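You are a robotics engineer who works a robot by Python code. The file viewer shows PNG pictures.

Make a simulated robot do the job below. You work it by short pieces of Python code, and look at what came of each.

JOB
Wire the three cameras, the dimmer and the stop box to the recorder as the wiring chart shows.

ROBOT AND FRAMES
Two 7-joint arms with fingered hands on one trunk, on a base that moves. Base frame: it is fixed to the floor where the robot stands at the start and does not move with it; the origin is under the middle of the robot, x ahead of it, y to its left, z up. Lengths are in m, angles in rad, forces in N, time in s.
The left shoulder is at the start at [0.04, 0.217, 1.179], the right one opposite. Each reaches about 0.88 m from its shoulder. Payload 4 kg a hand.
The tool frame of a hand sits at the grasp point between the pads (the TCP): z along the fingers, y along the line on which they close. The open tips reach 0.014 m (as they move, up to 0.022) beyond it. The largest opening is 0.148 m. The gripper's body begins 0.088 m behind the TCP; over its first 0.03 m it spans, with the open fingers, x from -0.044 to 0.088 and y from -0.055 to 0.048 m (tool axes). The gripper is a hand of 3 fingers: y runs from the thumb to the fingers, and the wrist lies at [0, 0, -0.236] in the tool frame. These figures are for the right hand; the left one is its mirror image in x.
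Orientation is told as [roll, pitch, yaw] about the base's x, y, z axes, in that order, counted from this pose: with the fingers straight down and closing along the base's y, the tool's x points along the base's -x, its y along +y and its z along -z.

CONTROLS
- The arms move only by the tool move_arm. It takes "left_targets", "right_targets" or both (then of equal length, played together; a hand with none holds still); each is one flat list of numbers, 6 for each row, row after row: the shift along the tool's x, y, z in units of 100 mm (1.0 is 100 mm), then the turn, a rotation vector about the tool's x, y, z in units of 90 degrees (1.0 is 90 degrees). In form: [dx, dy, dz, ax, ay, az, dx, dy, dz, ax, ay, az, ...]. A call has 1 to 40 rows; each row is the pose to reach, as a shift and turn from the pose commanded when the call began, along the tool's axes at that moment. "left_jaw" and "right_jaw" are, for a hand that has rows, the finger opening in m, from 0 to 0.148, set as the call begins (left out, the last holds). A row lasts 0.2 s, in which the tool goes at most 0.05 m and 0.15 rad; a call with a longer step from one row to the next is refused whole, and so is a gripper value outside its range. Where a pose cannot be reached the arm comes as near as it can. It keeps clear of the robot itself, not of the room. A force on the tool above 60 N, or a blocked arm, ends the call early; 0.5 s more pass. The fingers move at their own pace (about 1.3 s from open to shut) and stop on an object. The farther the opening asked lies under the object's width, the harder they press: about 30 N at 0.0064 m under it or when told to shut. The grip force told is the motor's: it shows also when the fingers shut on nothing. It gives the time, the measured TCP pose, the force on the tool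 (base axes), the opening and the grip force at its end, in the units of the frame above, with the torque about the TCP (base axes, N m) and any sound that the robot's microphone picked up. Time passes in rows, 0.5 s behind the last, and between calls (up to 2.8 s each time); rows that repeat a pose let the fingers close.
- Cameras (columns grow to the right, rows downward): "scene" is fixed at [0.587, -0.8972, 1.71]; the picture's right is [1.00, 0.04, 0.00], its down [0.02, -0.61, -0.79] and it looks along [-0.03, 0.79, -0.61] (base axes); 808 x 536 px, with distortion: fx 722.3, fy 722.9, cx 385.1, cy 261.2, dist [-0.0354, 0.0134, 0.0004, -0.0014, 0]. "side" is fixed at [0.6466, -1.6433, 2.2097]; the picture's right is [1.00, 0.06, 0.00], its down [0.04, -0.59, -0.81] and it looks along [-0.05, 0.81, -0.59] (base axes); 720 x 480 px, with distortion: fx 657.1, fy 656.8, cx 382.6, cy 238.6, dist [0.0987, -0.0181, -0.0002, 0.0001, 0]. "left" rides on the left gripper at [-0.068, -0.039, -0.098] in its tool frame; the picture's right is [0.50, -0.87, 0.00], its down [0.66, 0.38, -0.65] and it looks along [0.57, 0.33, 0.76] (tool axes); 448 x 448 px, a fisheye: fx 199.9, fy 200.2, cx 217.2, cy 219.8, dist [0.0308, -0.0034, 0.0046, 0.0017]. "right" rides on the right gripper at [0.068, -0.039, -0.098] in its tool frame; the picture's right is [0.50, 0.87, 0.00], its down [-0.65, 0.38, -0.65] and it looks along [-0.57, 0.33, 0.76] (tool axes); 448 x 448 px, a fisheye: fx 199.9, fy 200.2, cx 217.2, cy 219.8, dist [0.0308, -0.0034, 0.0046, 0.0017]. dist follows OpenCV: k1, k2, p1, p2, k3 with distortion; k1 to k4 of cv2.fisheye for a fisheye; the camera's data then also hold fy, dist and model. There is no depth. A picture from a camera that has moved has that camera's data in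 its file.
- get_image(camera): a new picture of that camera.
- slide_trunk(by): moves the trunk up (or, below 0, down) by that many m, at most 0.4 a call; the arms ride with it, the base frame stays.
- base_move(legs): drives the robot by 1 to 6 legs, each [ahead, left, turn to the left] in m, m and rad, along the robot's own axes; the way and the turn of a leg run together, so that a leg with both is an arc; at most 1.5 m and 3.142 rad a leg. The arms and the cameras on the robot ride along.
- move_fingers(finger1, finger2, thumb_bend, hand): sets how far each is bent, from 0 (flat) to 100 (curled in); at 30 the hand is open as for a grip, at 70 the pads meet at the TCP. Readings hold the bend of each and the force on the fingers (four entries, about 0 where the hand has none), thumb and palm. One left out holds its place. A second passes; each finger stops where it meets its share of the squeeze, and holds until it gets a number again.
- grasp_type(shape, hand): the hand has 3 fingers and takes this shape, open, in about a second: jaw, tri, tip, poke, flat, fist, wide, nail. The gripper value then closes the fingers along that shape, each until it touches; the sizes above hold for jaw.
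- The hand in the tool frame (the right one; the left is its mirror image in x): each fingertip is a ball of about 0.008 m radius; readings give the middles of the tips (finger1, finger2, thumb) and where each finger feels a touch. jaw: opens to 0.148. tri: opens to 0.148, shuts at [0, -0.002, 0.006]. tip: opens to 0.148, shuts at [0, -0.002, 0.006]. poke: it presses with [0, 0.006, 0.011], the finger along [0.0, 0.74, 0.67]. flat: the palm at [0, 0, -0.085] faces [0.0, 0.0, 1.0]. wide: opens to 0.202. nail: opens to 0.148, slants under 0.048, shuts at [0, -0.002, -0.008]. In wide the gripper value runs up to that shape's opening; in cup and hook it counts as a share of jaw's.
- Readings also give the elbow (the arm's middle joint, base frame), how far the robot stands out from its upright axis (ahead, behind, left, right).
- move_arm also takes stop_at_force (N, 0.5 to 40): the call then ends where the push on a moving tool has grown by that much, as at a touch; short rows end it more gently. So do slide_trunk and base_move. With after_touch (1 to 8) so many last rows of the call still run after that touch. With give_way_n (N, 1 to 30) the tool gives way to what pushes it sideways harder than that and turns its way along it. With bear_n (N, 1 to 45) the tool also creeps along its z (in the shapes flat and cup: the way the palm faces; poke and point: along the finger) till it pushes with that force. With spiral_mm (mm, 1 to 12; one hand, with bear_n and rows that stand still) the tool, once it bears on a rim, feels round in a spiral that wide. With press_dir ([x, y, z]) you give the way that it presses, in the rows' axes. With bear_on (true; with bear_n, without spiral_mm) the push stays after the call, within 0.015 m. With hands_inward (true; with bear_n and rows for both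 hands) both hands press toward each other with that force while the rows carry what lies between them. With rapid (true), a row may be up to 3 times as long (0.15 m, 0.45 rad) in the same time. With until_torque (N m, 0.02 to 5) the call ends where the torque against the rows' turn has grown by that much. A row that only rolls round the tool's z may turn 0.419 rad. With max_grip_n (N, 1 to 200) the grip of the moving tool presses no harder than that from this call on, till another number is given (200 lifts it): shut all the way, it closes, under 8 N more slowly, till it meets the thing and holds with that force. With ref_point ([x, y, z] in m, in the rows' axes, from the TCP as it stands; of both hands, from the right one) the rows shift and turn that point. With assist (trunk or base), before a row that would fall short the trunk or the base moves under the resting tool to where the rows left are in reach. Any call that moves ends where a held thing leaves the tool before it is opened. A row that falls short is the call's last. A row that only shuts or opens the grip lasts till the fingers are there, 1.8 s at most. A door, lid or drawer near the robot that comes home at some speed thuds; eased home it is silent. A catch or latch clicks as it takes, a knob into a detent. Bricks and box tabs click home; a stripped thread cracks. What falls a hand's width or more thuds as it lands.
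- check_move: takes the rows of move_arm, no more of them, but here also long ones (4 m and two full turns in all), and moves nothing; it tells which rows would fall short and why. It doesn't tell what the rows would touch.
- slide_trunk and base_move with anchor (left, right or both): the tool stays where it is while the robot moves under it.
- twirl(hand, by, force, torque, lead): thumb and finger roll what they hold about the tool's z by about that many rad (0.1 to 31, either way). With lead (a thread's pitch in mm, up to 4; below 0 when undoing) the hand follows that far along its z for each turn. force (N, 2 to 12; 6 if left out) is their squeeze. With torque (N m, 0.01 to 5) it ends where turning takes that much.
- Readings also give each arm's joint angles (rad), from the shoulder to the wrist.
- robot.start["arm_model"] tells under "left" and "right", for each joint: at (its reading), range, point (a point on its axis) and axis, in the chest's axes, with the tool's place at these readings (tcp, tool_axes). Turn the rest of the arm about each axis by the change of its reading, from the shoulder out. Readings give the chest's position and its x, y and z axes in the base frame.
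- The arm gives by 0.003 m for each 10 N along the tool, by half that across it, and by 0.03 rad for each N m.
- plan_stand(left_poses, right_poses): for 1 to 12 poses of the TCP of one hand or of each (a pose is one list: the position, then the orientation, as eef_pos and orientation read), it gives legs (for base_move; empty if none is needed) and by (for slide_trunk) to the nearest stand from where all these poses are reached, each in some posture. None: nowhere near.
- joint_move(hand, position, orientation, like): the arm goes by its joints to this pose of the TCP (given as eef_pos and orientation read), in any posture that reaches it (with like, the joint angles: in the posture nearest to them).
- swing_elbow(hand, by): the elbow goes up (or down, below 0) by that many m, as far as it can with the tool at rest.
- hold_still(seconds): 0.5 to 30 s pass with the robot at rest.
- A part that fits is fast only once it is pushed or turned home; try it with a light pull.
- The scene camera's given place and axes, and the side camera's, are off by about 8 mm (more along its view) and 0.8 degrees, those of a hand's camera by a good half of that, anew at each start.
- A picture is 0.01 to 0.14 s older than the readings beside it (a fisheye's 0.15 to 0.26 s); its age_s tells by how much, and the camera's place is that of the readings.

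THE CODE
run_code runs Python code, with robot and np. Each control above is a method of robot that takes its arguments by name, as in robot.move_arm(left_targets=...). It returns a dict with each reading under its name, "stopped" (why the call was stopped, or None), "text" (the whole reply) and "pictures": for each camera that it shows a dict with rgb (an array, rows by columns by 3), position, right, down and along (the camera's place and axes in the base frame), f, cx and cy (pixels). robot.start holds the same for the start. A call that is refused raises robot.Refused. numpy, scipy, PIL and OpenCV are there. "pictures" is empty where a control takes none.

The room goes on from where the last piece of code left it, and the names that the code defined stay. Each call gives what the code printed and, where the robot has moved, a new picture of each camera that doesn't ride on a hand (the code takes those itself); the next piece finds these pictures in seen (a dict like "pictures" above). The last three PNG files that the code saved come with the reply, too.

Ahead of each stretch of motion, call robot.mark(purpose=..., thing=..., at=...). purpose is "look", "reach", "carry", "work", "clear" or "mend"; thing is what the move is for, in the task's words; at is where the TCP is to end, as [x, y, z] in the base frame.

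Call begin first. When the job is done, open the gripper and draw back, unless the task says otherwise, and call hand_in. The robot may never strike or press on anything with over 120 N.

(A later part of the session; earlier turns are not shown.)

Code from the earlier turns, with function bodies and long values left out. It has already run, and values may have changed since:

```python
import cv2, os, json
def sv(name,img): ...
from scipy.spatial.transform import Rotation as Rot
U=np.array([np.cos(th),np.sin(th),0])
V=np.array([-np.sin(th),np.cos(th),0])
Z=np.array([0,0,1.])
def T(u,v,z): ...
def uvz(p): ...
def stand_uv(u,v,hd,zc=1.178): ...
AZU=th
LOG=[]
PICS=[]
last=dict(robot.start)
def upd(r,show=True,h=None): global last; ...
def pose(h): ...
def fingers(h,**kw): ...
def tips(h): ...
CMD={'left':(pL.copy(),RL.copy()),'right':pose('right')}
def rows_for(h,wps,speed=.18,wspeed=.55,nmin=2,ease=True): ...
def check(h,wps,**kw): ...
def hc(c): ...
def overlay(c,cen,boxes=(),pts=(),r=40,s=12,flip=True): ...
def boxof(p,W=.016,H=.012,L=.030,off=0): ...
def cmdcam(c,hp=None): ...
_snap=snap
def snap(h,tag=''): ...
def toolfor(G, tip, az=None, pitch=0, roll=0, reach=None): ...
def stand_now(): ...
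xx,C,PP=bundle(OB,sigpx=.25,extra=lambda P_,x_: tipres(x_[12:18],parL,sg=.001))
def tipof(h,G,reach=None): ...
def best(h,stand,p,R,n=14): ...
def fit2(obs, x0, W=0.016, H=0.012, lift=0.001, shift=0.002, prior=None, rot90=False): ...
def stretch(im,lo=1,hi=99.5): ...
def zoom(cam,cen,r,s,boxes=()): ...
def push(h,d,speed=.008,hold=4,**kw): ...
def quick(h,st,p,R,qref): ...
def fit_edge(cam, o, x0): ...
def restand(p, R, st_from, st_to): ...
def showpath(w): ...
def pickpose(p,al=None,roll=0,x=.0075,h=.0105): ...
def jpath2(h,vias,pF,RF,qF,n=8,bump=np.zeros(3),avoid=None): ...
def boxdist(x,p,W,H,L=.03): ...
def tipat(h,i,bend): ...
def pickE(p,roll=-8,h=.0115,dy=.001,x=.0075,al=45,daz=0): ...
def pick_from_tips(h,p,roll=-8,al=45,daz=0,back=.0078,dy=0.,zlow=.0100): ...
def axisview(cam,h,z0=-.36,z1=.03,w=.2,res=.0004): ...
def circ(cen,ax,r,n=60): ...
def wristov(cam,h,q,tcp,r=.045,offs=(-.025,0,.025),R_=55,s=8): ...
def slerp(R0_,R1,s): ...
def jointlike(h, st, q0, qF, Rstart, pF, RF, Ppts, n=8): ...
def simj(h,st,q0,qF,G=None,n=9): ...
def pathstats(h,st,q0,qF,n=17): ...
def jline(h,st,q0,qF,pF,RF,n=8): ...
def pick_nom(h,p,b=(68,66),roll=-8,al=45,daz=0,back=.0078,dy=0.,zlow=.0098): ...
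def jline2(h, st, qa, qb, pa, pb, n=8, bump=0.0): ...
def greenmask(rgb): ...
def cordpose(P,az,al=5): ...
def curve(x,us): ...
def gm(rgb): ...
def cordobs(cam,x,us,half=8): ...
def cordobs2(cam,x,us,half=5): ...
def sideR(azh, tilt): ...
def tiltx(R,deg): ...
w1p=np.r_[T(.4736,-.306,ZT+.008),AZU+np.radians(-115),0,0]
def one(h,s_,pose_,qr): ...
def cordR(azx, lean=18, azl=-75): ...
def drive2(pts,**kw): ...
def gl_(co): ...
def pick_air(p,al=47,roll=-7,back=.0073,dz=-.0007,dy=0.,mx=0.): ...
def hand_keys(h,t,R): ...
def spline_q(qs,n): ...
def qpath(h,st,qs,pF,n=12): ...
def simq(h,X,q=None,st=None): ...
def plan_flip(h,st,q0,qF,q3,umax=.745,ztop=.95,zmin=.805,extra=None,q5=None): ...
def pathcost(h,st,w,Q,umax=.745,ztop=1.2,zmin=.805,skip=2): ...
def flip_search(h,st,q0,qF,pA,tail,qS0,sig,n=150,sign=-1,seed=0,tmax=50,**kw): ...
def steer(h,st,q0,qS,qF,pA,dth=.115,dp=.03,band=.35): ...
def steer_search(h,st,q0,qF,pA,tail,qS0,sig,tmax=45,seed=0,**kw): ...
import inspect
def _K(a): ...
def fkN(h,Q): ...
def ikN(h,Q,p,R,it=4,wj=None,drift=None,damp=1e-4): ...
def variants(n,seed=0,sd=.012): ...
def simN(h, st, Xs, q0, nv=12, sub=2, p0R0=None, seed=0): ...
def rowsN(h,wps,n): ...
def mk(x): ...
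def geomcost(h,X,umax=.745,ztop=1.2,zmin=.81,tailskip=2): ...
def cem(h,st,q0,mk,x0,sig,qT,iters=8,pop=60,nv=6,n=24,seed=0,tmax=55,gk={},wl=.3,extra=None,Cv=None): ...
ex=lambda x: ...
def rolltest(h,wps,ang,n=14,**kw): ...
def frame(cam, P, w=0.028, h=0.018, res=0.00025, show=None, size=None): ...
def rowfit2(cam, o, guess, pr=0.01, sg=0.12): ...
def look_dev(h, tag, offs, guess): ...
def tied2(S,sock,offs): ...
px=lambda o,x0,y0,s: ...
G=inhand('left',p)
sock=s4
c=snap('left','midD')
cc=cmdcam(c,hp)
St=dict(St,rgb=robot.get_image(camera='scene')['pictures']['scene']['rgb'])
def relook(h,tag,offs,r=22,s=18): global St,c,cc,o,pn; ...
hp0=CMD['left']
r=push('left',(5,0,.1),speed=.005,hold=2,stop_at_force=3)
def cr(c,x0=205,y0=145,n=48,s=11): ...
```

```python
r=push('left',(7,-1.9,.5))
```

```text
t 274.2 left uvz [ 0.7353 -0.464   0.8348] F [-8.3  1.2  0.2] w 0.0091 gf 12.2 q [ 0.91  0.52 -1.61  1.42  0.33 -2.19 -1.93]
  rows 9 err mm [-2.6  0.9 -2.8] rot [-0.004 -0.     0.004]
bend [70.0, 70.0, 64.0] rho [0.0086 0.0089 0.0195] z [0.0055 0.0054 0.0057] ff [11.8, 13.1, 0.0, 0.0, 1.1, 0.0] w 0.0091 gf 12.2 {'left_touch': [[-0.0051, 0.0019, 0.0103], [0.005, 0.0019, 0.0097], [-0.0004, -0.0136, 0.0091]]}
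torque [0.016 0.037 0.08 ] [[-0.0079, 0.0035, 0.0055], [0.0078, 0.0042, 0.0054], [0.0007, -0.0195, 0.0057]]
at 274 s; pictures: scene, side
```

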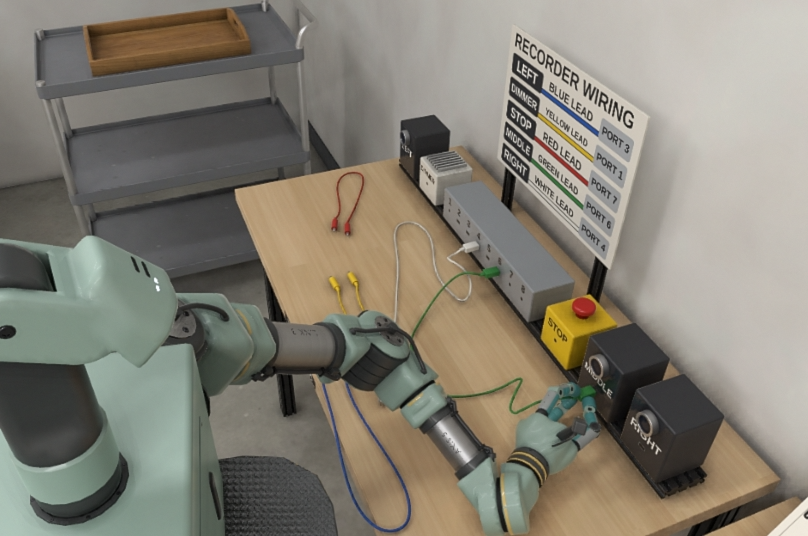

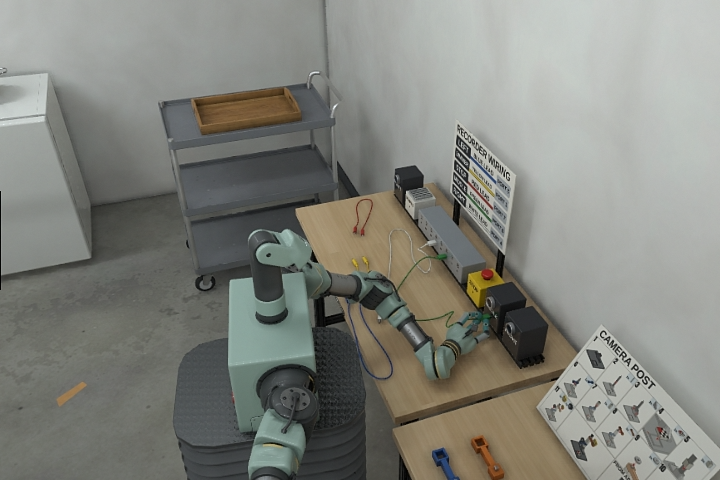

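```python
relook('left','midG',{.12:'b',-.12:'f'})
```

```text
0.12 [152.59 185.09] [-0.   -7.44  4.64] [0.007  0.0057]
-0.12 [413.31 156.44] [0.   1.17 2.84] [-1.17 -2.84  0.23  0.29 12.83  5.43 14.24  6.86]
crop origin 210 150 scale 18 size 792 
crop origin 210 150 scale 18 size 792 
crop origin 575 367 scale 18 size 792 
crop origin 575 367 scale 18 size 792 
tip-sock (commanded) [ 9.6 -1.   1.6]
at 274 s; pictures: a.png
```

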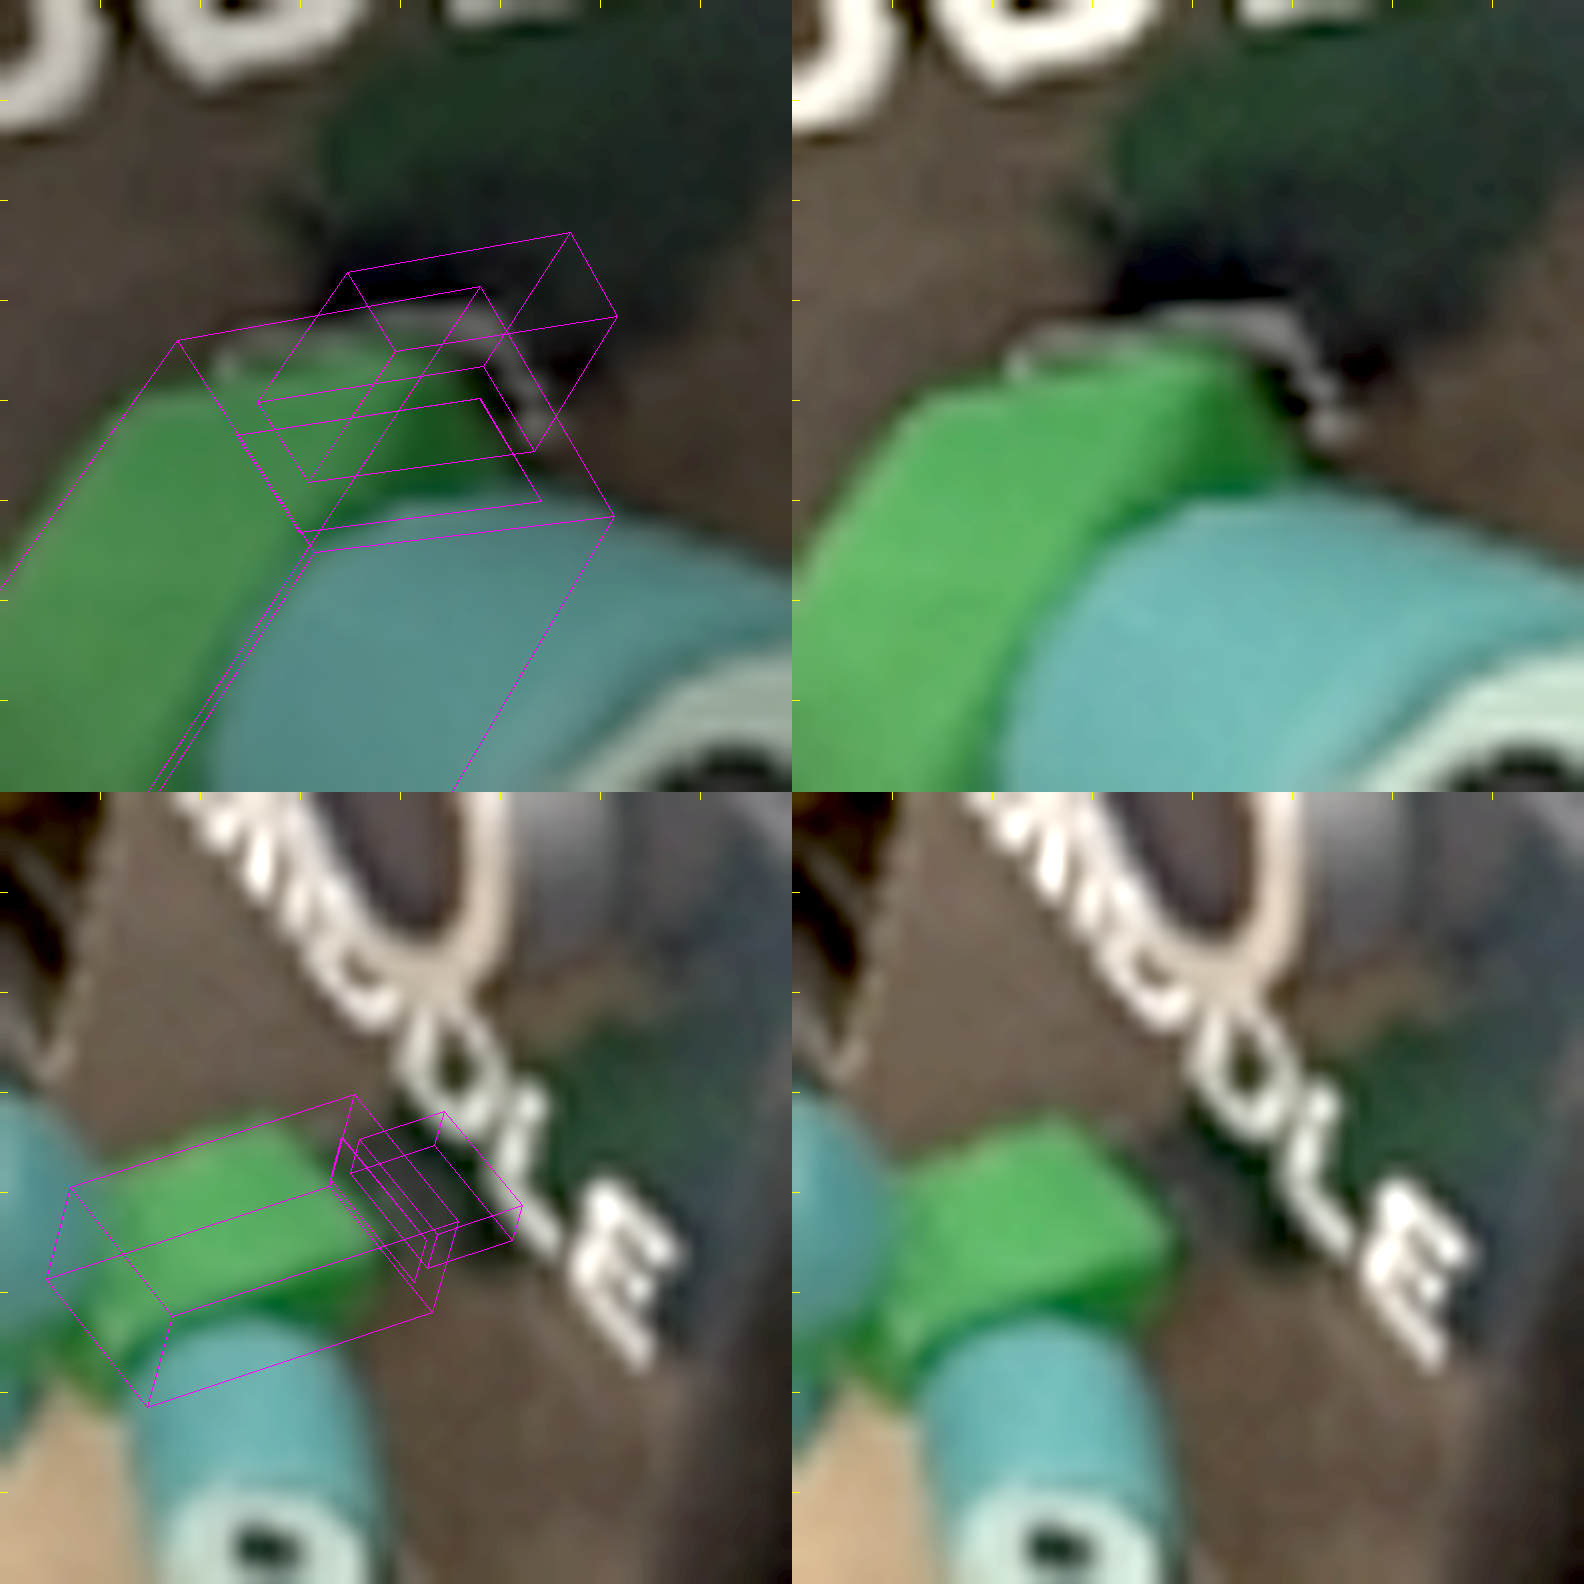

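```python
r=push('left',(12,-1.6,.4))
```

```text
t 276.7 left uvz [ 0.7435 -0.4656  0.8351] F [-20.6   5.1   0.5] w 0.011 gf 18.0 q [ 0.93  0.5  -1.62  1.37  0.33 -2.16 -1.94]
  rows 12 err mm [-6.4  0.9 -2.9] rot [-0.003  0.002  0.006]
bend [69.0, 70.0, 64.0] rho [0.0096 0.0097 0.0197] z [0.0048 0.0049 0.0067] ff [16.9, 20.1, 0.0, 0.0, 0.0, 0.1] w 0.011 gf 18.0 {'left_touch': [[-0.0056, 0.0037, 0.0107], [0.0048, 0.0042, 0.0107], None]}
torque [-0.001  0.022  0.23 ] [[-0.0081, 0.0052, 0.0048], [0.0074, 0.0062, 0.0049], [0.0002, -0.0197, 0.0067]]
at 277 s; pictures: scene, side
```

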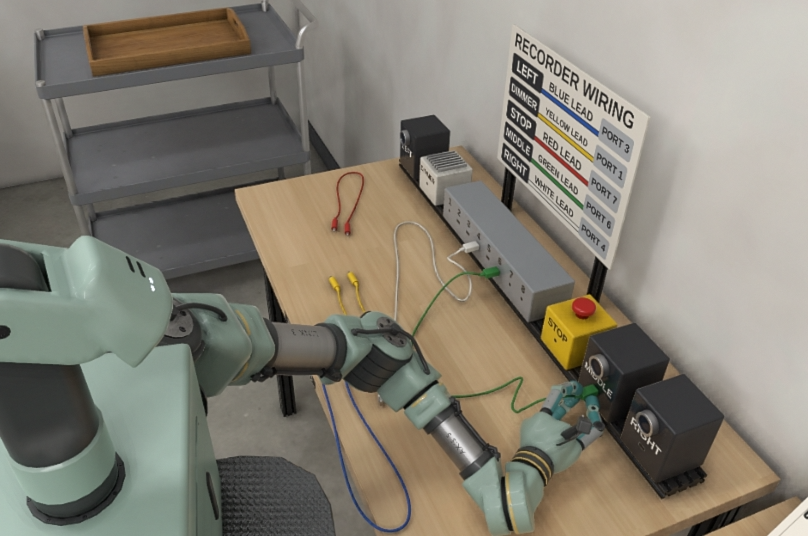

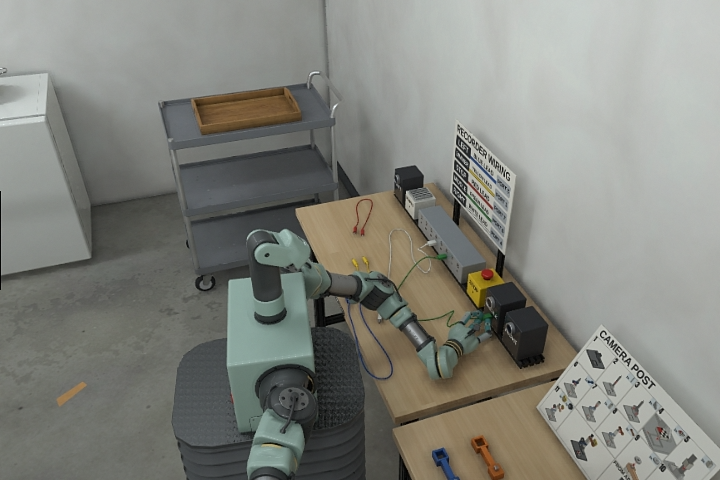

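```python
def flushview(h,r=22,s=18,box=None):
    global c,cc,St
    c=snap(h,'v'); cc=cmdcam(c); St=dict(St,rgb=robot.get_image(camera='scene')['pictures']['scene']['rgb'])
    pz=np.r_[sock-U*.015,AZU,0,0]; g=lambda im:(255*(im/255.)**.65).astype(np.uint8)
    sv('a.png',np.hstack([g(zoom(cc,tipof(h,G)-.014*U,r,s)),g(zoom(St,sock-.015*U,r,s,[box if box is not None else boxof(pz)]))]))
flushview('left')
```

```text
crop origin 206 156 scale 18 size 792 
crop origin 566 370 scale 18 size 792
at 277 s; pictures: a.png
```

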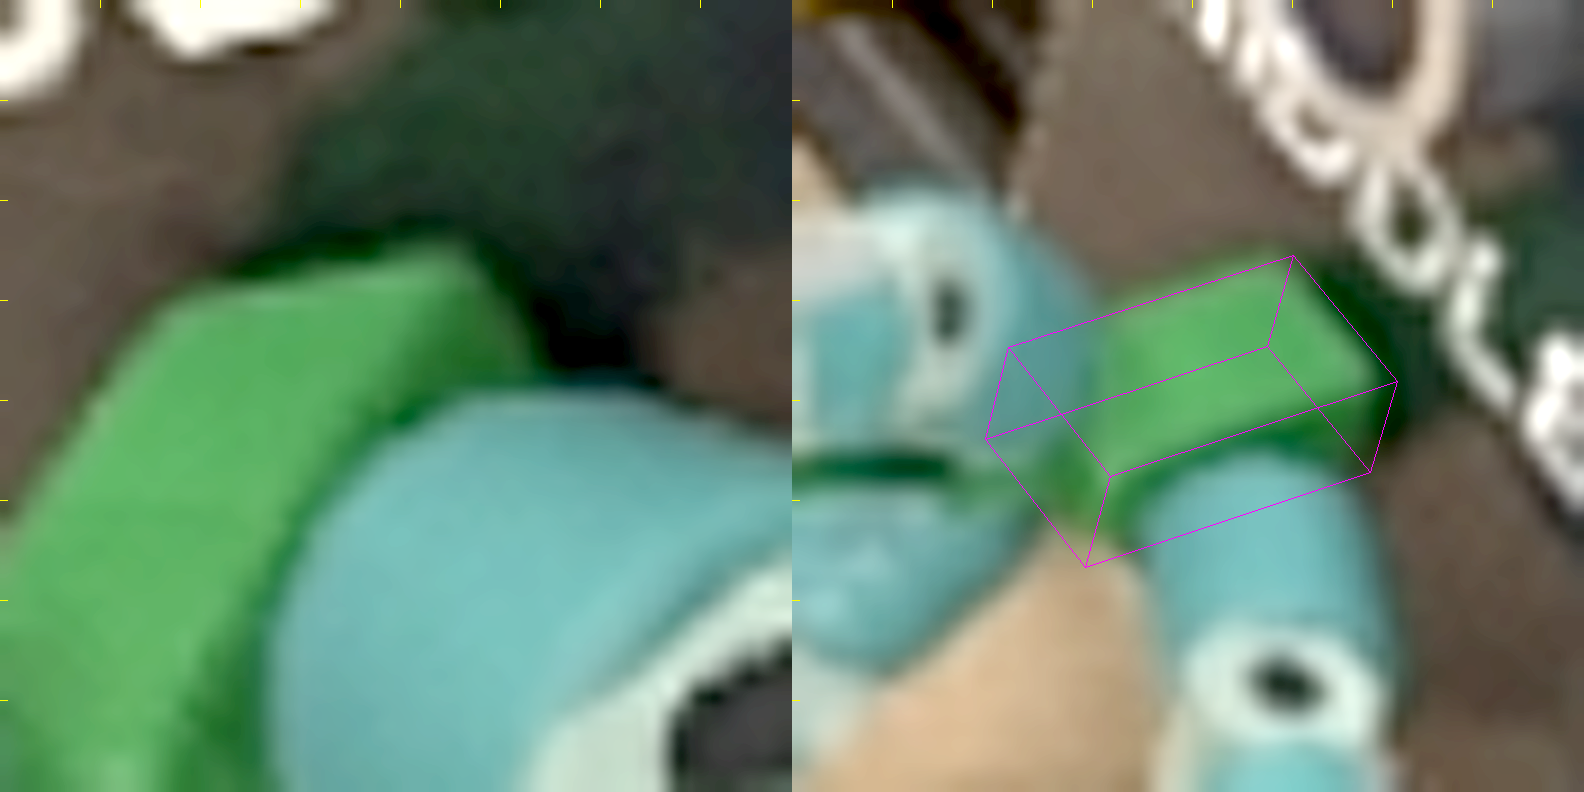

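```python
robot.mark(purpose='work',thing='light pull on the green plug in the MIDDLE camera',at=[float(a) for a in CMD['left'][0]-.015*U])
r=push('left',(-15,2.8,-.7),speed=.015,hold=3)
```

```text
t 279.2 left uvz [ 0.7371 -0.4618  0.8341] F [-2.2 -0.  -2.3] w 0.0143 gf 5.7 q [ 0.91  0.52 -1.61  1.42  0.32 -2.18 -1.93]
STOPPED: stopped in row 9 (left hand): the held thing left the tool; the commanded pose is now the measured one
  rows 9 err mm [ 2.2  1.9 -3.2] rot [-0.005 -0.002 -0.001]
bend [71.0, 73.0, 63.0] rho [0.0078 0.0025 0.022 ] z [0.0037 0.0032 0.0073] ff [0.1, 7.7, 0.0, 0.1, 3.9, 0.1] w 0.0143 gf 5.7 {'left_touch': [None, [-0.0008, -0.0003, 0.0054], [0.0009, -0.016, 0.0102]]}
torque [-0.059  0.015 -0.05 ] [[-0.0049, 0.0061, 0.0037], [0.0024, -0.0005, 0.0032], [0.0, -0.022, 0.0073]]
at 279 s; pictures: scene, side
```

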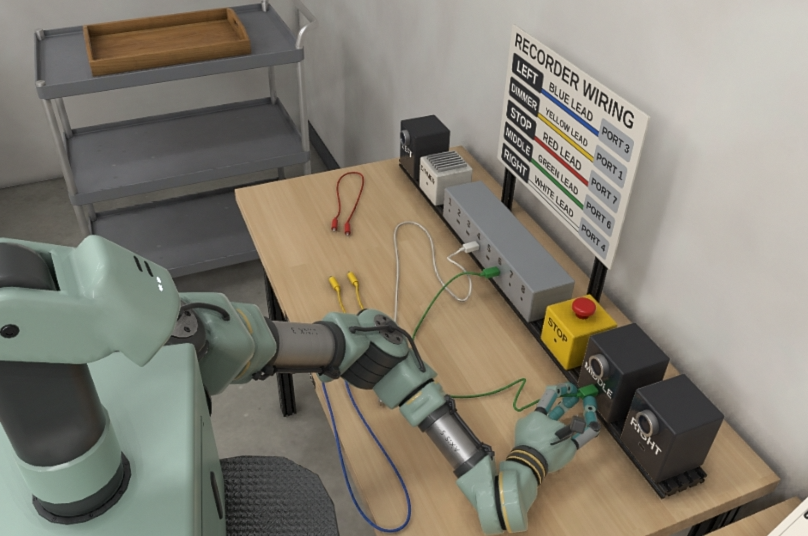

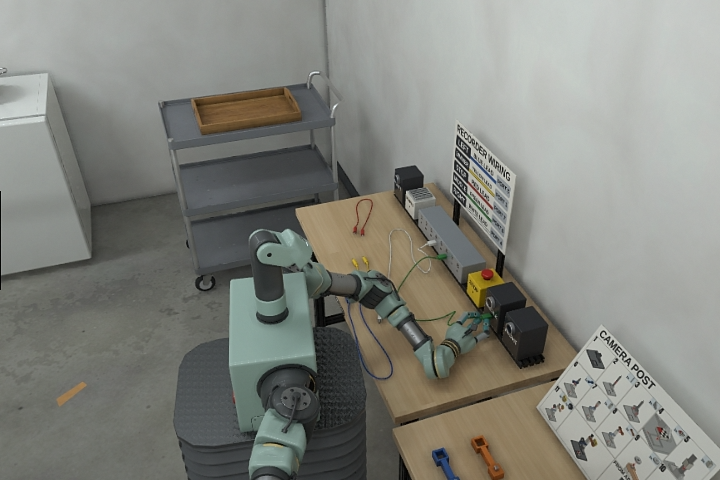

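```python
flushview('left')
```

```text
crop origin 207 156 scale 18 size 792 
crop origin 566 370 scale 18 size 792
at 279 s; pictures: a.png
```

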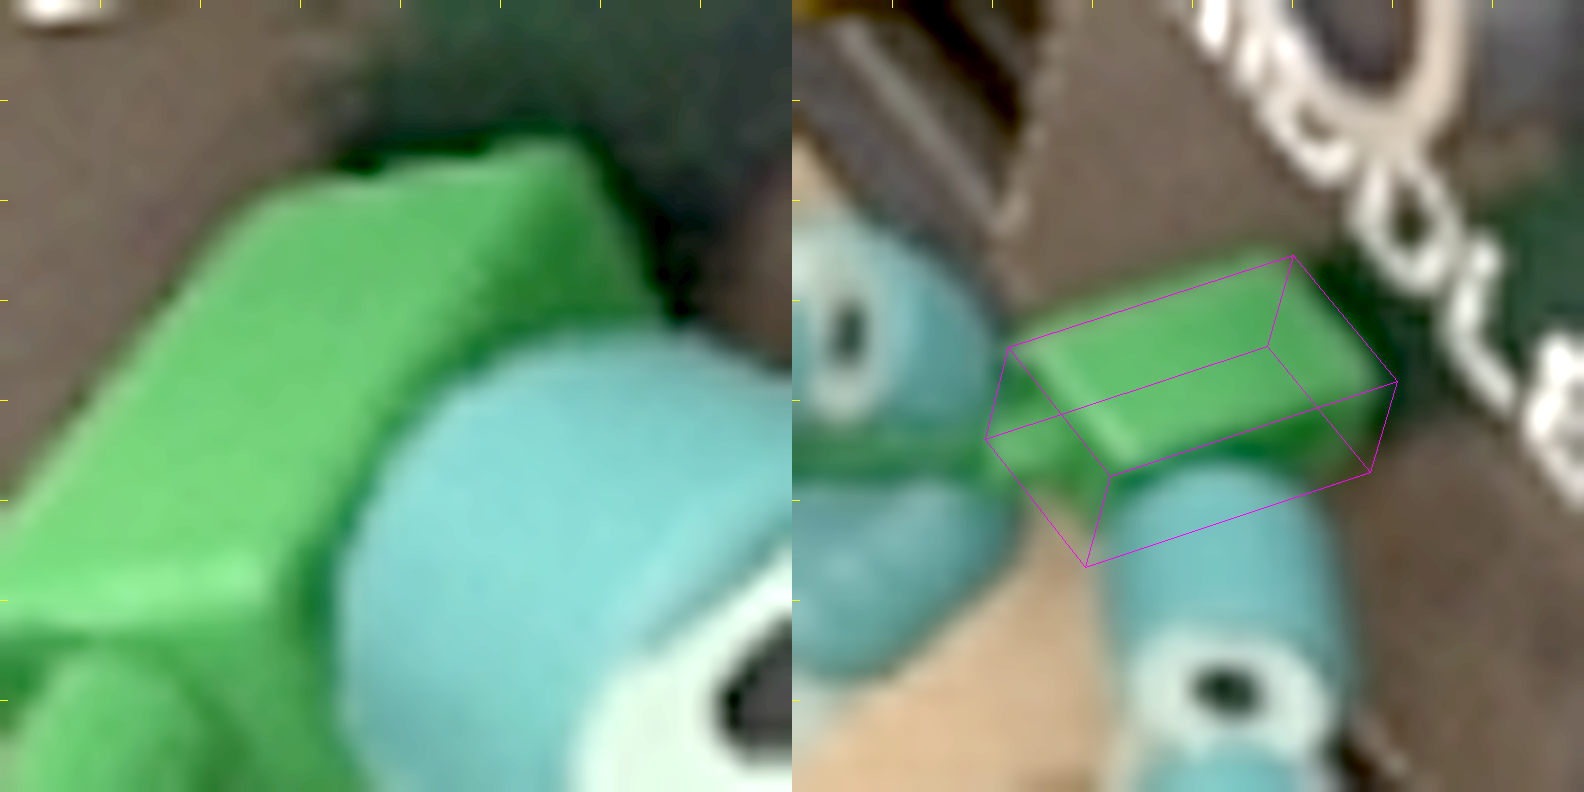

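```python
CMD['left']=(pose('left')[0],CMD['left'][1]); sMID=sock.copy(); sRIG=sock-.12*V
print(uvz(w1p[:3]),np.degrees(w1p[3:]-[AZU,0,0]))
st=stand_now()
pk=pick_nom('left',w1p,b=(67,67),roll=0,al=47); print(uvz(pk[0]),uvz(pk[0]-.236*pk[1][:,2]))
print('pick',best('left',st,*pk,n=40))
pR=toolfor(G,sRIG); print('ins',best('left',st,*pR,n=30),uvz(pR[0]-.236*pR[1][:,2]))
for uv_ in [(.06,-.55,.24),(.06,-.68,0),(.06,-.68,.6),(.06,-.8,.4),(.06,-.8,.8),(.06,-.6,-.2),(.1,-.5,-.3)]:
    s_=stand_uv(*uv_) ; print(uv_,np.round(s_,2),'pick',best('left',s_,*pk,n=20),'ins',best('left',s_,*pR,n=10).get(-1))
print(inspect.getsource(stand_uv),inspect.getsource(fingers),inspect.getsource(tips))
```

```text
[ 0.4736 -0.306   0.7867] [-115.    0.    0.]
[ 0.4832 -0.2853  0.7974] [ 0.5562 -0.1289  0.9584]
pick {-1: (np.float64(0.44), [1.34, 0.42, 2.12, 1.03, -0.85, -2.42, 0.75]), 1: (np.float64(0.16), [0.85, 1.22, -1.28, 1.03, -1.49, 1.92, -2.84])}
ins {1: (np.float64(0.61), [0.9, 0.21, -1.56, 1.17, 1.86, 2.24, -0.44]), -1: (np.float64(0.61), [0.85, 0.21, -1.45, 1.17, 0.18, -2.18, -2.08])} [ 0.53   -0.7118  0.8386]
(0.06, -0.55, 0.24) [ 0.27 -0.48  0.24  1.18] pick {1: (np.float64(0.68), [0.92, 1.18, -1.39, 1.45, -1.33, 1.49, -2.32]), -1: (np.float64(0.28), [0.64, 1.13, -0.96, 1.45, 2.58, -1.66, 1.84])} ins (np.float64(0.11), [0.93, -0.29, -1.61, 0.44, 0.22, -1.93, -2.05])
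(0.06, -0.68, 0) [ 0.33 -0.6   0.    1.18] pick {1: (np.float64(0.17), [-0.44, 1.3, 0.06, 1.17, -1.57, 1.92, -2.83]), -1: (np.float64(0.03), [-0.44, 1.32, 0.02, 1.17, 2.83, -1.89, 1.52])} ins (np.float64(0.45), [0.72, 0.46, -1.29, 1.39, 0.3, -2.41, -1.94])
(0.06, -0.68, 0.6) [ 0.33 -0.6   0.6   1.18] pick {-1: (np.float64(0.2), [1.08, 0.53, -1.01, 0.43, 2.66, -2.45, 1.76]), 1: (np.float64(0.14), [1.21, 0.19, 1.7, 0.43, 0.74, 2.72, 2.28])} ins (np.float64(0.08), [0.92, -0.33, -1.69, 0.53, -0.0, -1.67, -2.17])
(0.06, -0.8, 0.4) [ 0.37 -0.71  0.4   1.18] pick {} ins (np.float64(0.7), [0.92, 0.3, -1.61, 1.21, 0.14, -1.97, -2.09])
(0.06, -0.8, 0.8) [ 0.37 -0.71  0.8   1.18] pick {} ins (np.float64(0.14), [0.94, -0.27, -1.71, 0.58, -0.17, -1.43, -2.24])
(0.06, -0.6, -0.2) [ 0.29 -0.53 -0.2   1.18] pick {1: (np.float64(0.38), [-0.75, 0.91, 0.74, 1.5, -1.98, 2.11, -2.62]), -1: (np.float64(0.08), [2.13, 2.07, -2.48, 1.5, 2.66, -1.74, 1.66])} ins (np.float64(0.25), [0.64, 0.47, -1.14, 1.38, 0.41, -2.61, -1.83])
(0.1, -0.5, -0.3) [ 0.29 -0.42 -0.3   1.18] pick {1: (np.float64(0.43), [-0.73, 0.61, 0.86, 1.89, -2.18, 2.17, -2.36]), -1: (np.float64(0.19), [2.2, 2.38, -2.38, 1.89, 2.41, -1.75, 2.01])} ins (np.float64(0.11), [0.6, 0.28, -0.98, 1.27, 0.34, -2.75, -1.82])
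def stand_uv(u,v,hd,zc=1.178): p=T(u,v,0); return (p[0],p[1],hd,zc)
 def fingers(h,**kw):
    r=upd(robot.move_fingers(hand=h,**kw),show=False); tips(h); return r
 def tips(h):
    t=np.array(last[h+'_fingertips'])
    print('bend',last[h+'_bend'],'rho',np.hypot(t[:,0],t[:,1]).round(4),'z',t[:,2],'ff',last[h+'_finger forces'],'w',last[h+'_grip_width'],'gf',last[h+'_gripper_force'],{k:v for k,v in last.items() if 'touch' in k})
at 279 s; pictures: none, as the robot has not moved
```

```python
h='left'; q0=np.array(last['left_joint angles']); p0,R0_=CMD[h]
pk=pick_nom('left',w1p,b=(67,67),roll=0,al=49); hov=(pk[0]+.030*Z,pk[1])
ret=[(p0+T(-.002,-.016,0),R0_),(p0+T(-.020,-.034,.014),R0_)]
def mk2(x):
    w=[]
    for k,s in enumerate((.25,.55,.8)):
        w.append((T(*x[6*k:6*k+3]),Rot.from_rotvec(T(*x[6*k+3:6*k+6])).as_matrix()@slerp(R0_,hov[1],s)))
    return ret+w+[hov]
ex=lambda x:30*(max(0,.88-x[2])+max(0,.88-x[8])+max(0,.87-x[14])+max(0,x[0]-.66))
qT=np.array([0.85,1.25,-1.28,1.15,-1.5,1.88,-2.75])
x0=np.array([.62,-.48,.90,-.3,0,-.2,.53,-.42,.89,-.6,0,-.3,.49,-.33,.88,-.2,0,0])
def geomcost(h,X,umax=.745,ztop=1.2,zmin=.81,tailskip=2,headskip=0):
    p0,R0_=CMD[h]; P=p0+X[:,:3]@R0_.T/10; R=R0_@Rot.from_rotvec(X[:,3:]*np.pi/2).as_matrix()
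    K,rr=hand_keys(h,np.zeros(3),np.eye(3)); W=P[:,None]+np.einsum('nij,kj->nki',R,K); W=W[headskip:len(W)-tailskip]
    return 400*np.sum(np.clip(np.minimum(W@U+rr-umax,ztop+rr-W[...,2]),0,None)**2)+400*np.sum(np.clip(zmin+rr-W[...,2],0,None)**2)
xw,mu,Cv=cem(h,st,q0,mk2,x0,np.array([.03,.03,.02,.3,.3,.3]*3),qT,iters=30,pop=70,nv=6,n=28,extra=ex,gk=dict(headskip=5,tailskip=3),tmax=50)
print(xw.round(3))
X,tt=rowsN(h,mk2(xw),28); H,E=simN(h,st,X[None],q0,nv=30,seed=99); print(H[0,0,::4].round(2),H[0,0,-1].round(2)); print((H[0,:,-1,5]>0).mean(),E.max())
```

```text
26 best 2.18 flip 1.00 step 0.16 L 4.8 popflip 1.00
[ 0.615 -0.477  0.904 -0.375  0.024 -0.327  0.511 -0.414  0.891 -0.434 -0.069 -0.174  0.498 -0.338  0.888 -0.177  0.018 -0.084]
[[ 0.91  0.51 -1.6   1.42  0.32 -2.2  -1.94]
 [ 0.87  0.48 -1.53  1.49  0.32 -2.3  -1.96]
 [ 0.83  0.51 -1.47  1.62  0.33 -2.36 -2.  ]
 [ 0.85  0.61 -1.48  1.84  0.36 -2.33 -2.03]
 [ 0.94  0.78 -1.57  2.08  0.39 -2.14 -2.04]
 [ 1.09  1.01 -1.71  2.26  0.29 -1.7  -2.12]
 [ 1.19  1.24 -1.8   2.32  0.13 -1.15 -2.26]
 [ 1.23  1.46 -1.85  2.31 -0.05 -0.59 -2.4 ]
 [ 1.17  1.63 -1.82  2.21 -0.23 -0.03 -2.51]
 [ 0.94  1.68 -1.56  2.05 -0.52  0.42 -2.4 ]
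 [ 0.91  1.64 -1.41  1.87 -0.83  0.83 -2.3 ]
 [ 0.95  1.57 -1.34  1.68 -1.05  1.23 -2.36]
 [ 0.96  1.48 -1.33  1.48 -1.2   1.55 -2.5 ]
 [ 0.96  1.37 -1.36  1.27 -1.33  1.79 -2.68]] [ 0.96  1.3  -1.39  1.13 -1.42  1.94 -2.82]
1.0 0.0021868403594444484
at 279 s; pictures: none, as the robot has not moved
```

```python
def move(h,wps,speed=.18,wspeed=.55,nmin=2,ease=True,hold=0,show=True,pre=0,**kw):
    X=rows_for(h,wps,speed,wspeed,nmin,ease)
    if hold: X=np.r_[X,np.repeat(X[-1:],hold,0)]
    if pre: X=np.r_[np.zeros((pre,6)),X]
    r=upd(robot.move_arm(**{h+'_targets':[float(a) for a in X.ravel()]},**kw),show=show,h=h)
    CMD[h]=(np.array(wps[-1][0]),wps[-1][1]) if not r['stopped'] else pose(h)
    if show:
        p,R=pose(h); print('  rows',len(X),'err mm',(uvz(p-wps[-1][0])*1000).round(1),'rot',Rot.from_matrix(R@wps[-1][1].T).as_rotvec().round(3))
    return r
w=mk2(xw); t_=check('left',w,speed=.15); print(t_)
if t_.startswith('every row'):
    robot.mark(purpose='reach',thing='free plug of the white lead',at=[float(a) for a in pk[0]])
    r=move('left',w,speed=.15,pre=2,hold=2,left_jaw=.024); tips('left')
```

```text
every row is in reach
left fingertips at the last pose, as now bent (base frame): [[0.562, -0.068, 0.822], [0.553, -0.071, 0.827], [0.556, -0.088, 0.841]]
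t 286.3 left uvz [ 0.4819 -0.2841  0.8291] F [0.3 0.1 0. ] w 0.0244 gf 0.1 q [ 1.07  1.3  -1.57  1.13 -1.33  1.88 -2.83]
  rows 33 err mm [-1.4  1.   1.7] rot [-0.005 -0.004  0.002]
bend [63.0, 63.0, 63.0] rho [0.0194 0.0192 0.0206] z [0.0057 0.0055 0.0066] ff [0.0, 0.0, 0.0, 0.0, 0.1, 0.0] w 0.0244 gf 0.1 {'left_touch': [None, [-0.0008, -0.0003, 0.0054], [0.0009, -0.016, 0.0102]]}
at 286 s; pictures: scene, side
```

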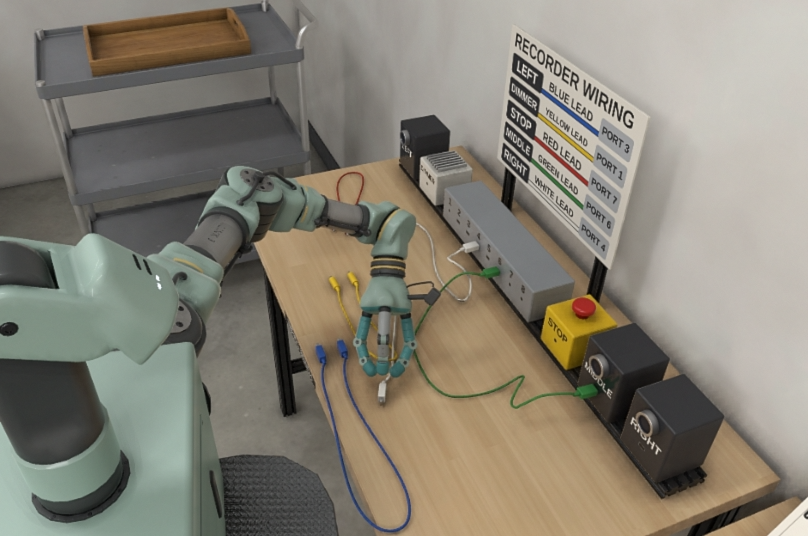

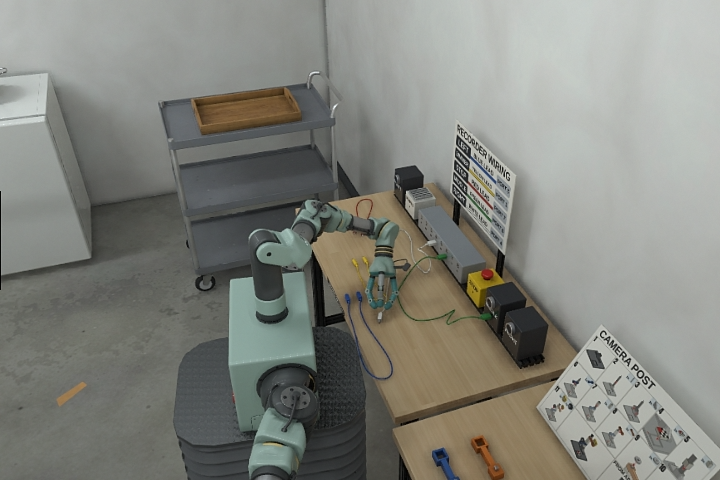

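```python
fingers('left',finger1=67,finger2=67); print(last['left_fingertips'])
c=snap('left','w1'); cc=cmdcam(c); S1=dict(C['S'],rgb=robot.get_image(camera='scene')['pictures']['scene']['rgb'])
def tongueE(p): return boxof(p,.0045,.0115,.009,.0195)
bx=[boxof(w1p,.012,.016),tongueE(w1p)]
sv('a.png',np.vstack([np.hstack([zoom(cc,w1p[:3],28,14,bx),zoom(cc,w1p[:3],28,14)]),np.hstack([zoom(S1,w1p[:3],22,18,bx)[:784,:784],zoom(S1,w1p[:3],22,18)[:784,:784]])]))
sv('b.png',np.hstack([zoom(dict(St,rgb=S1['rgb']),sMID-.015*U,22,16,[boxof(np.r_[sMID-U*.015,AZU,0,0])]),cv2.resize(c['rgb'],(704,704))]))
```

```text
bend [67.0, 67.0, 63.0] rho [0.0147 0.0144 0.0206] z [0.0064 0.0059 0.0066] ff [0.1, 0.0, 0.0, 0.0, 0.0, 0.0] w 0.0146 gf 0.0 {'left_touch': [None, [-0.0008, -0.0003, 0.0054], [0.0009, -0.016, 0.0102]]}
[[-0.0129, 0.0071, 0.0064], [0.0121, 0.0078, 0.0059], [0.0001, -0.0206, 0.0066]]
crop origin 164 160 scale 14 size 784 
crop origin 164 160 scale 14 size 784 
crop origin 361 370 scale 18 size 792 
crop origin 361 370 scale 18 size 792 
crop origin 566 370 scale 16 size 704
at 287 s; pictures: scene, side, a.png, b.png
```

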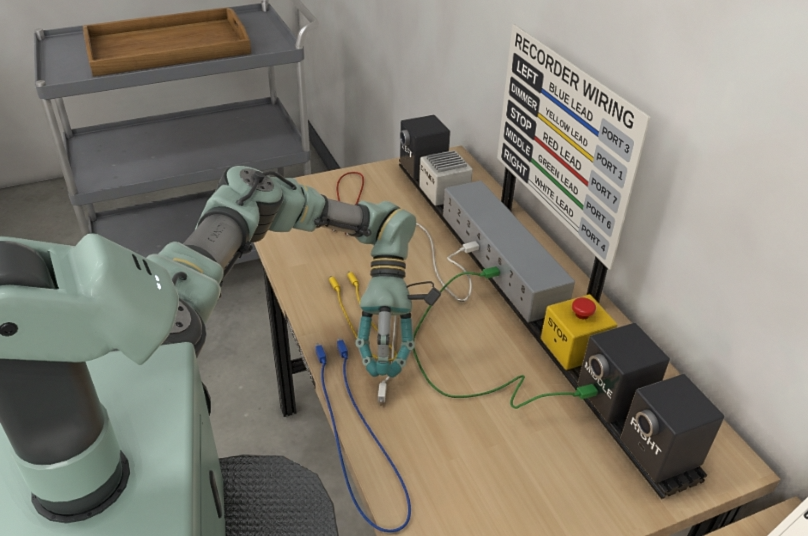

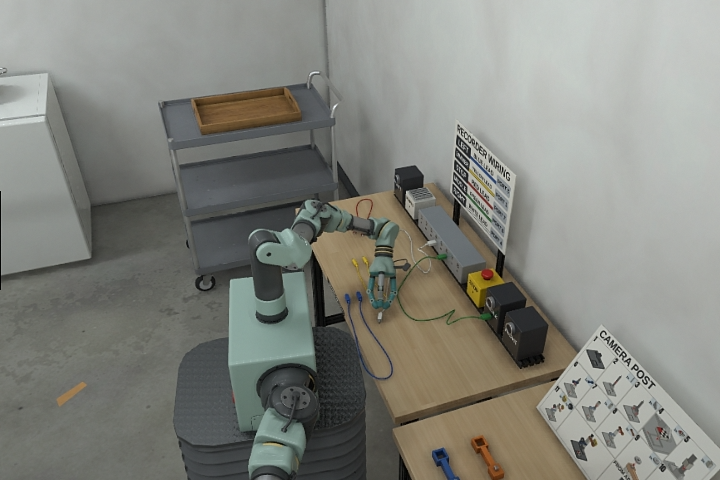

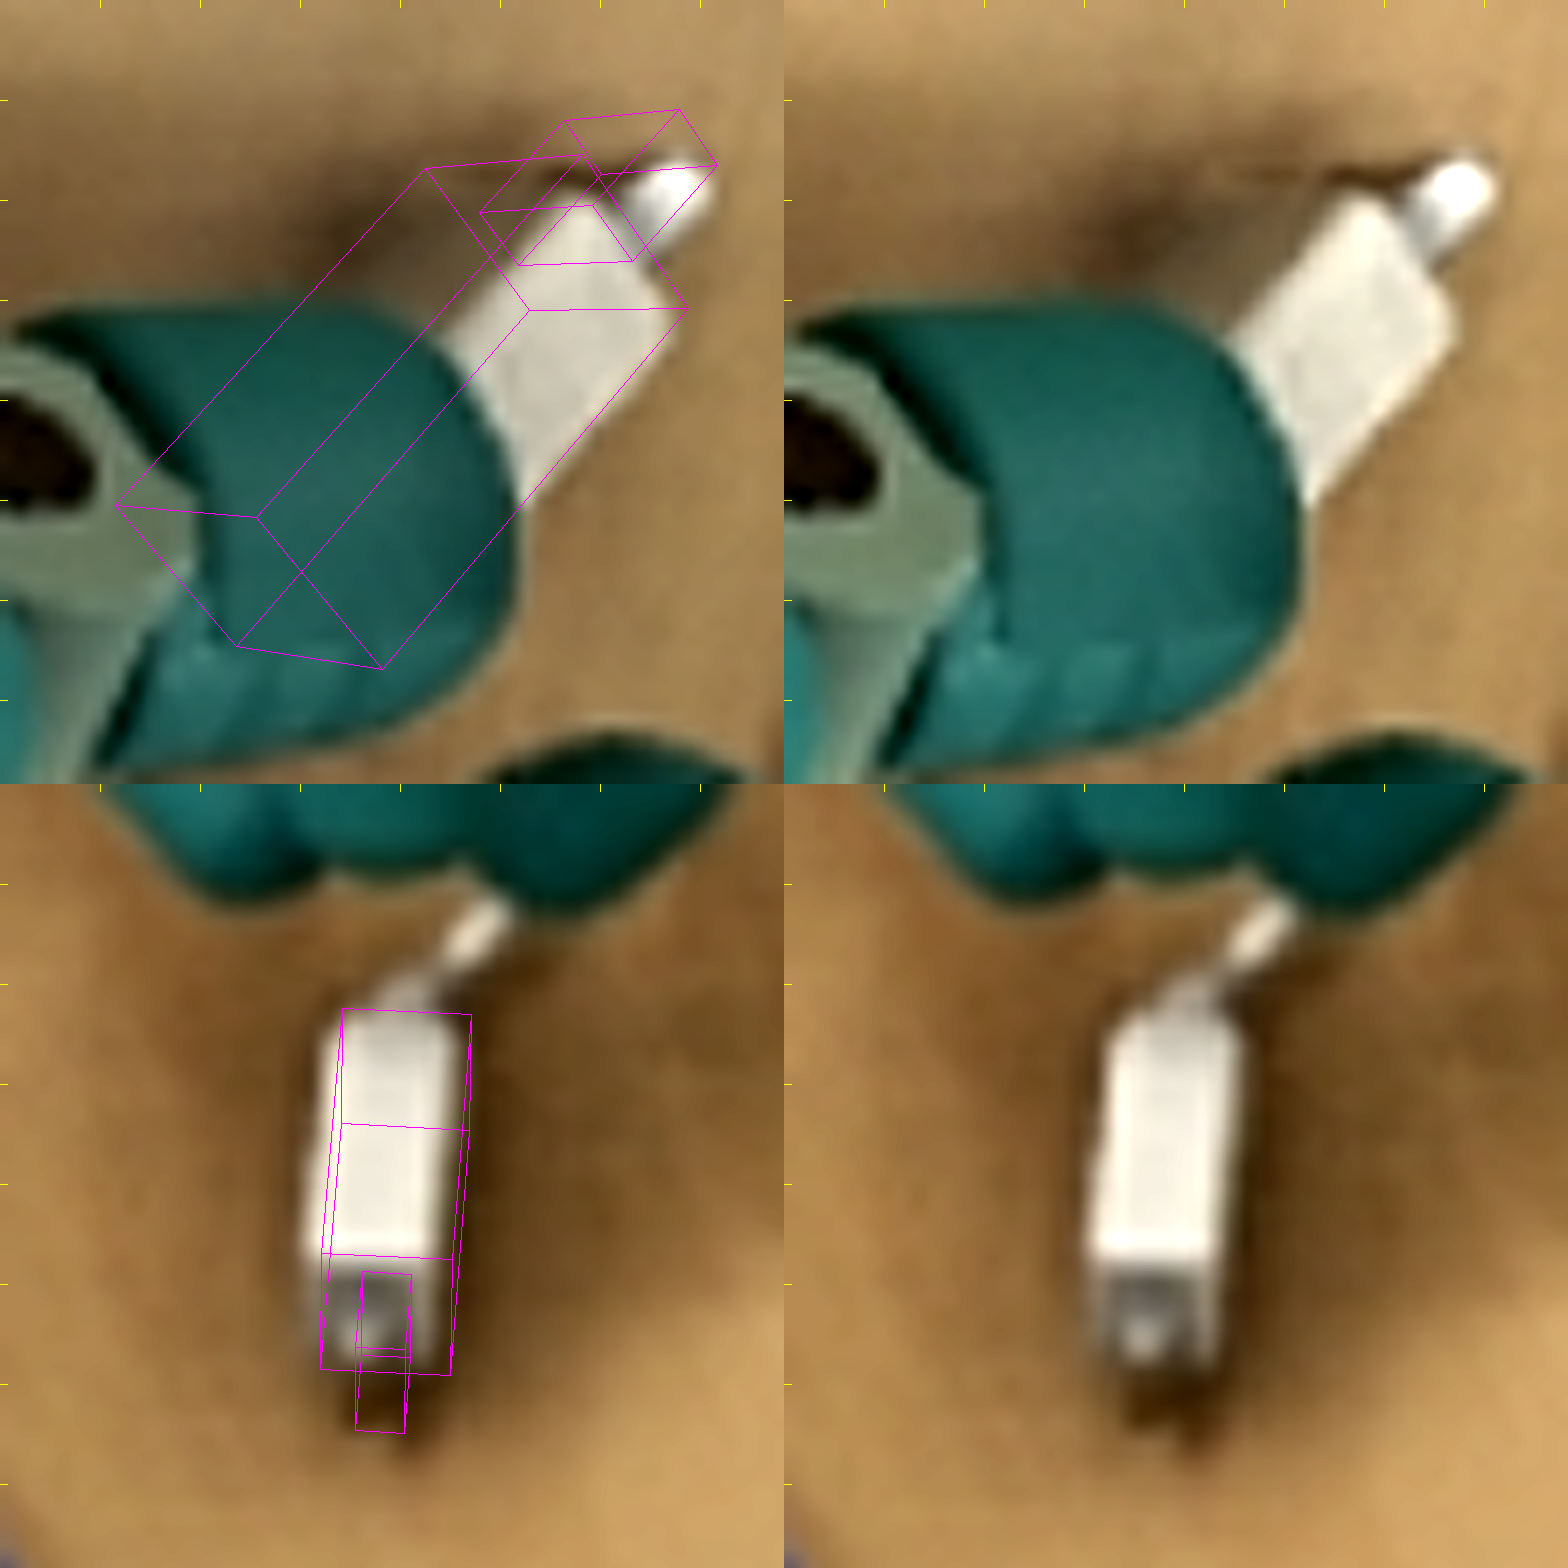

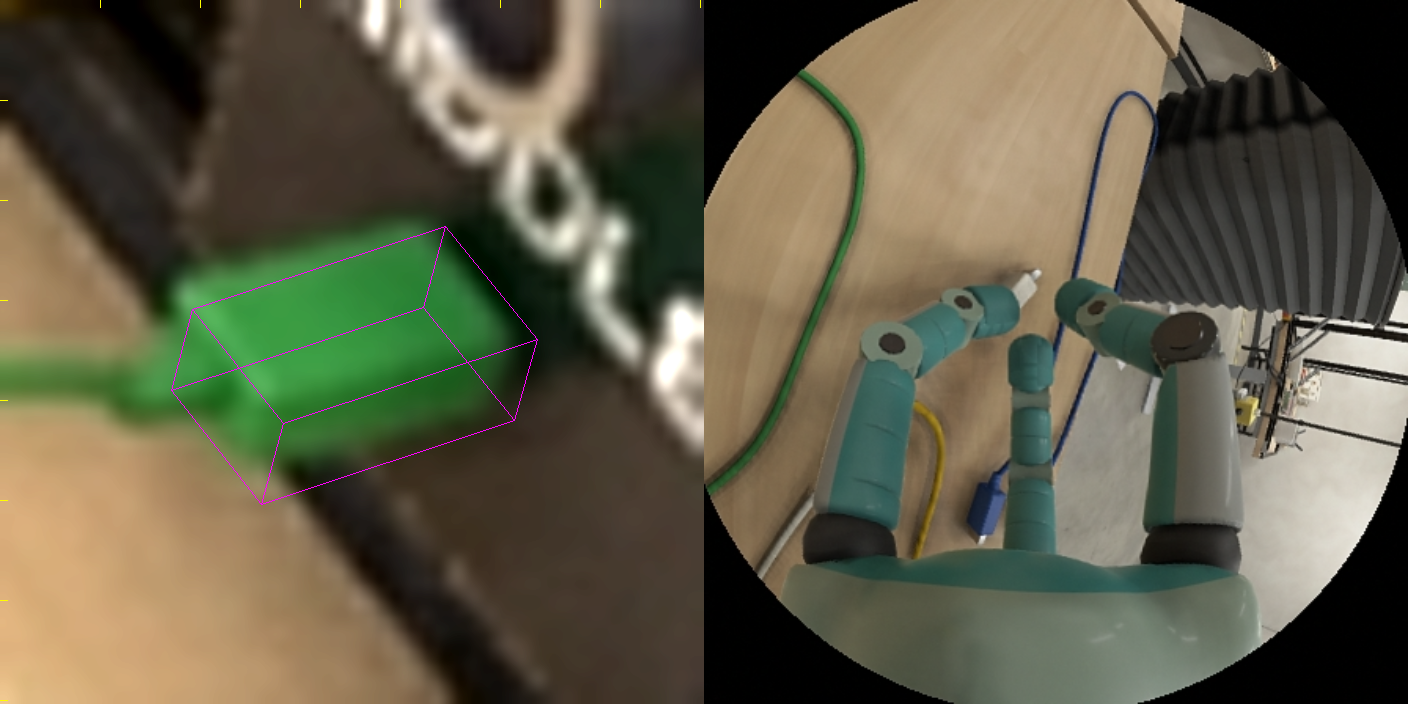

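```python
oh=px({'fLt':(581,192),'fRt':(674,325),'fLb':(442,174),'TLt':(680,152),'TRt':(714,194)},164,160,14)
os_=px({'rRt':(331,238),'rLt':(456,243),'fRt':(306,473),'fLt':(431,478),'fLb':(431,590)},361,370,18)
p=fit2([(cc,oh,.35),(S1,os_,.35)],w1p,W=.012,H=.016,prior=np.r_[[.01]*3,.2,.03,.03])
bx=[boxof(p,.012,.016),tongueE(p)]
sv('a.png',np.hstack([zoom(cc,w1p[:3],28,14,bx),zoom(S1,w1p[:3],22,18,bx)[:784,:784]]))
pk=pick_from_tips('left',p,roll=0,al=49,zlow=.0108); print(uvz(pk[0]),uvz(pk[0]-CMD['left'][0]))
t=np.array(last['left_fingertips']); print([uvz(pk[0]+pk[1]@a) for a in t]); print('now',[uvz(pose('left')[0]+pose('left')[1]@a) for a in t])
fs=np.array([CMD['left'][0]+CMD['left'][1]@a for a in t]); sv('b.png',stretch(overlay(S1,w1p[:3]+.02*Z,[],fs,r=30,s=12,flip=False)))
```

```text
centre [ 0.4733 -0.3054  0.7858] az -117.1 pitch 1.2 roll 2.4 rms 1.03 sd [0.5 0.5 0.8] [0.8 0.9 1. ] shift [-0.6 -0.3 -0.2]
crop origin 164 160 scale 14 size 784 
crop origin 361 370 scale 18 size 792 
[ 0.4835 -0.2847  0.7993] [ 0.0001  0.0004 -0.0282]
[array([ 0.4949, -0.2907,  0.7897]), array([ 0.473 , -0.2786,  0.7895]), array([ 0.4749, -0.3011,  0.8105])]
now [array([ 0.494 , -0.2898,  0.8197]), array([ 0.4716, -0.2785,  0.8194]), array([ 0.4744, -0.3009,  0.8405])]
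crop origin 353 354 scale 12 size 720
at 287 s; pictures: a.png, b.png
```

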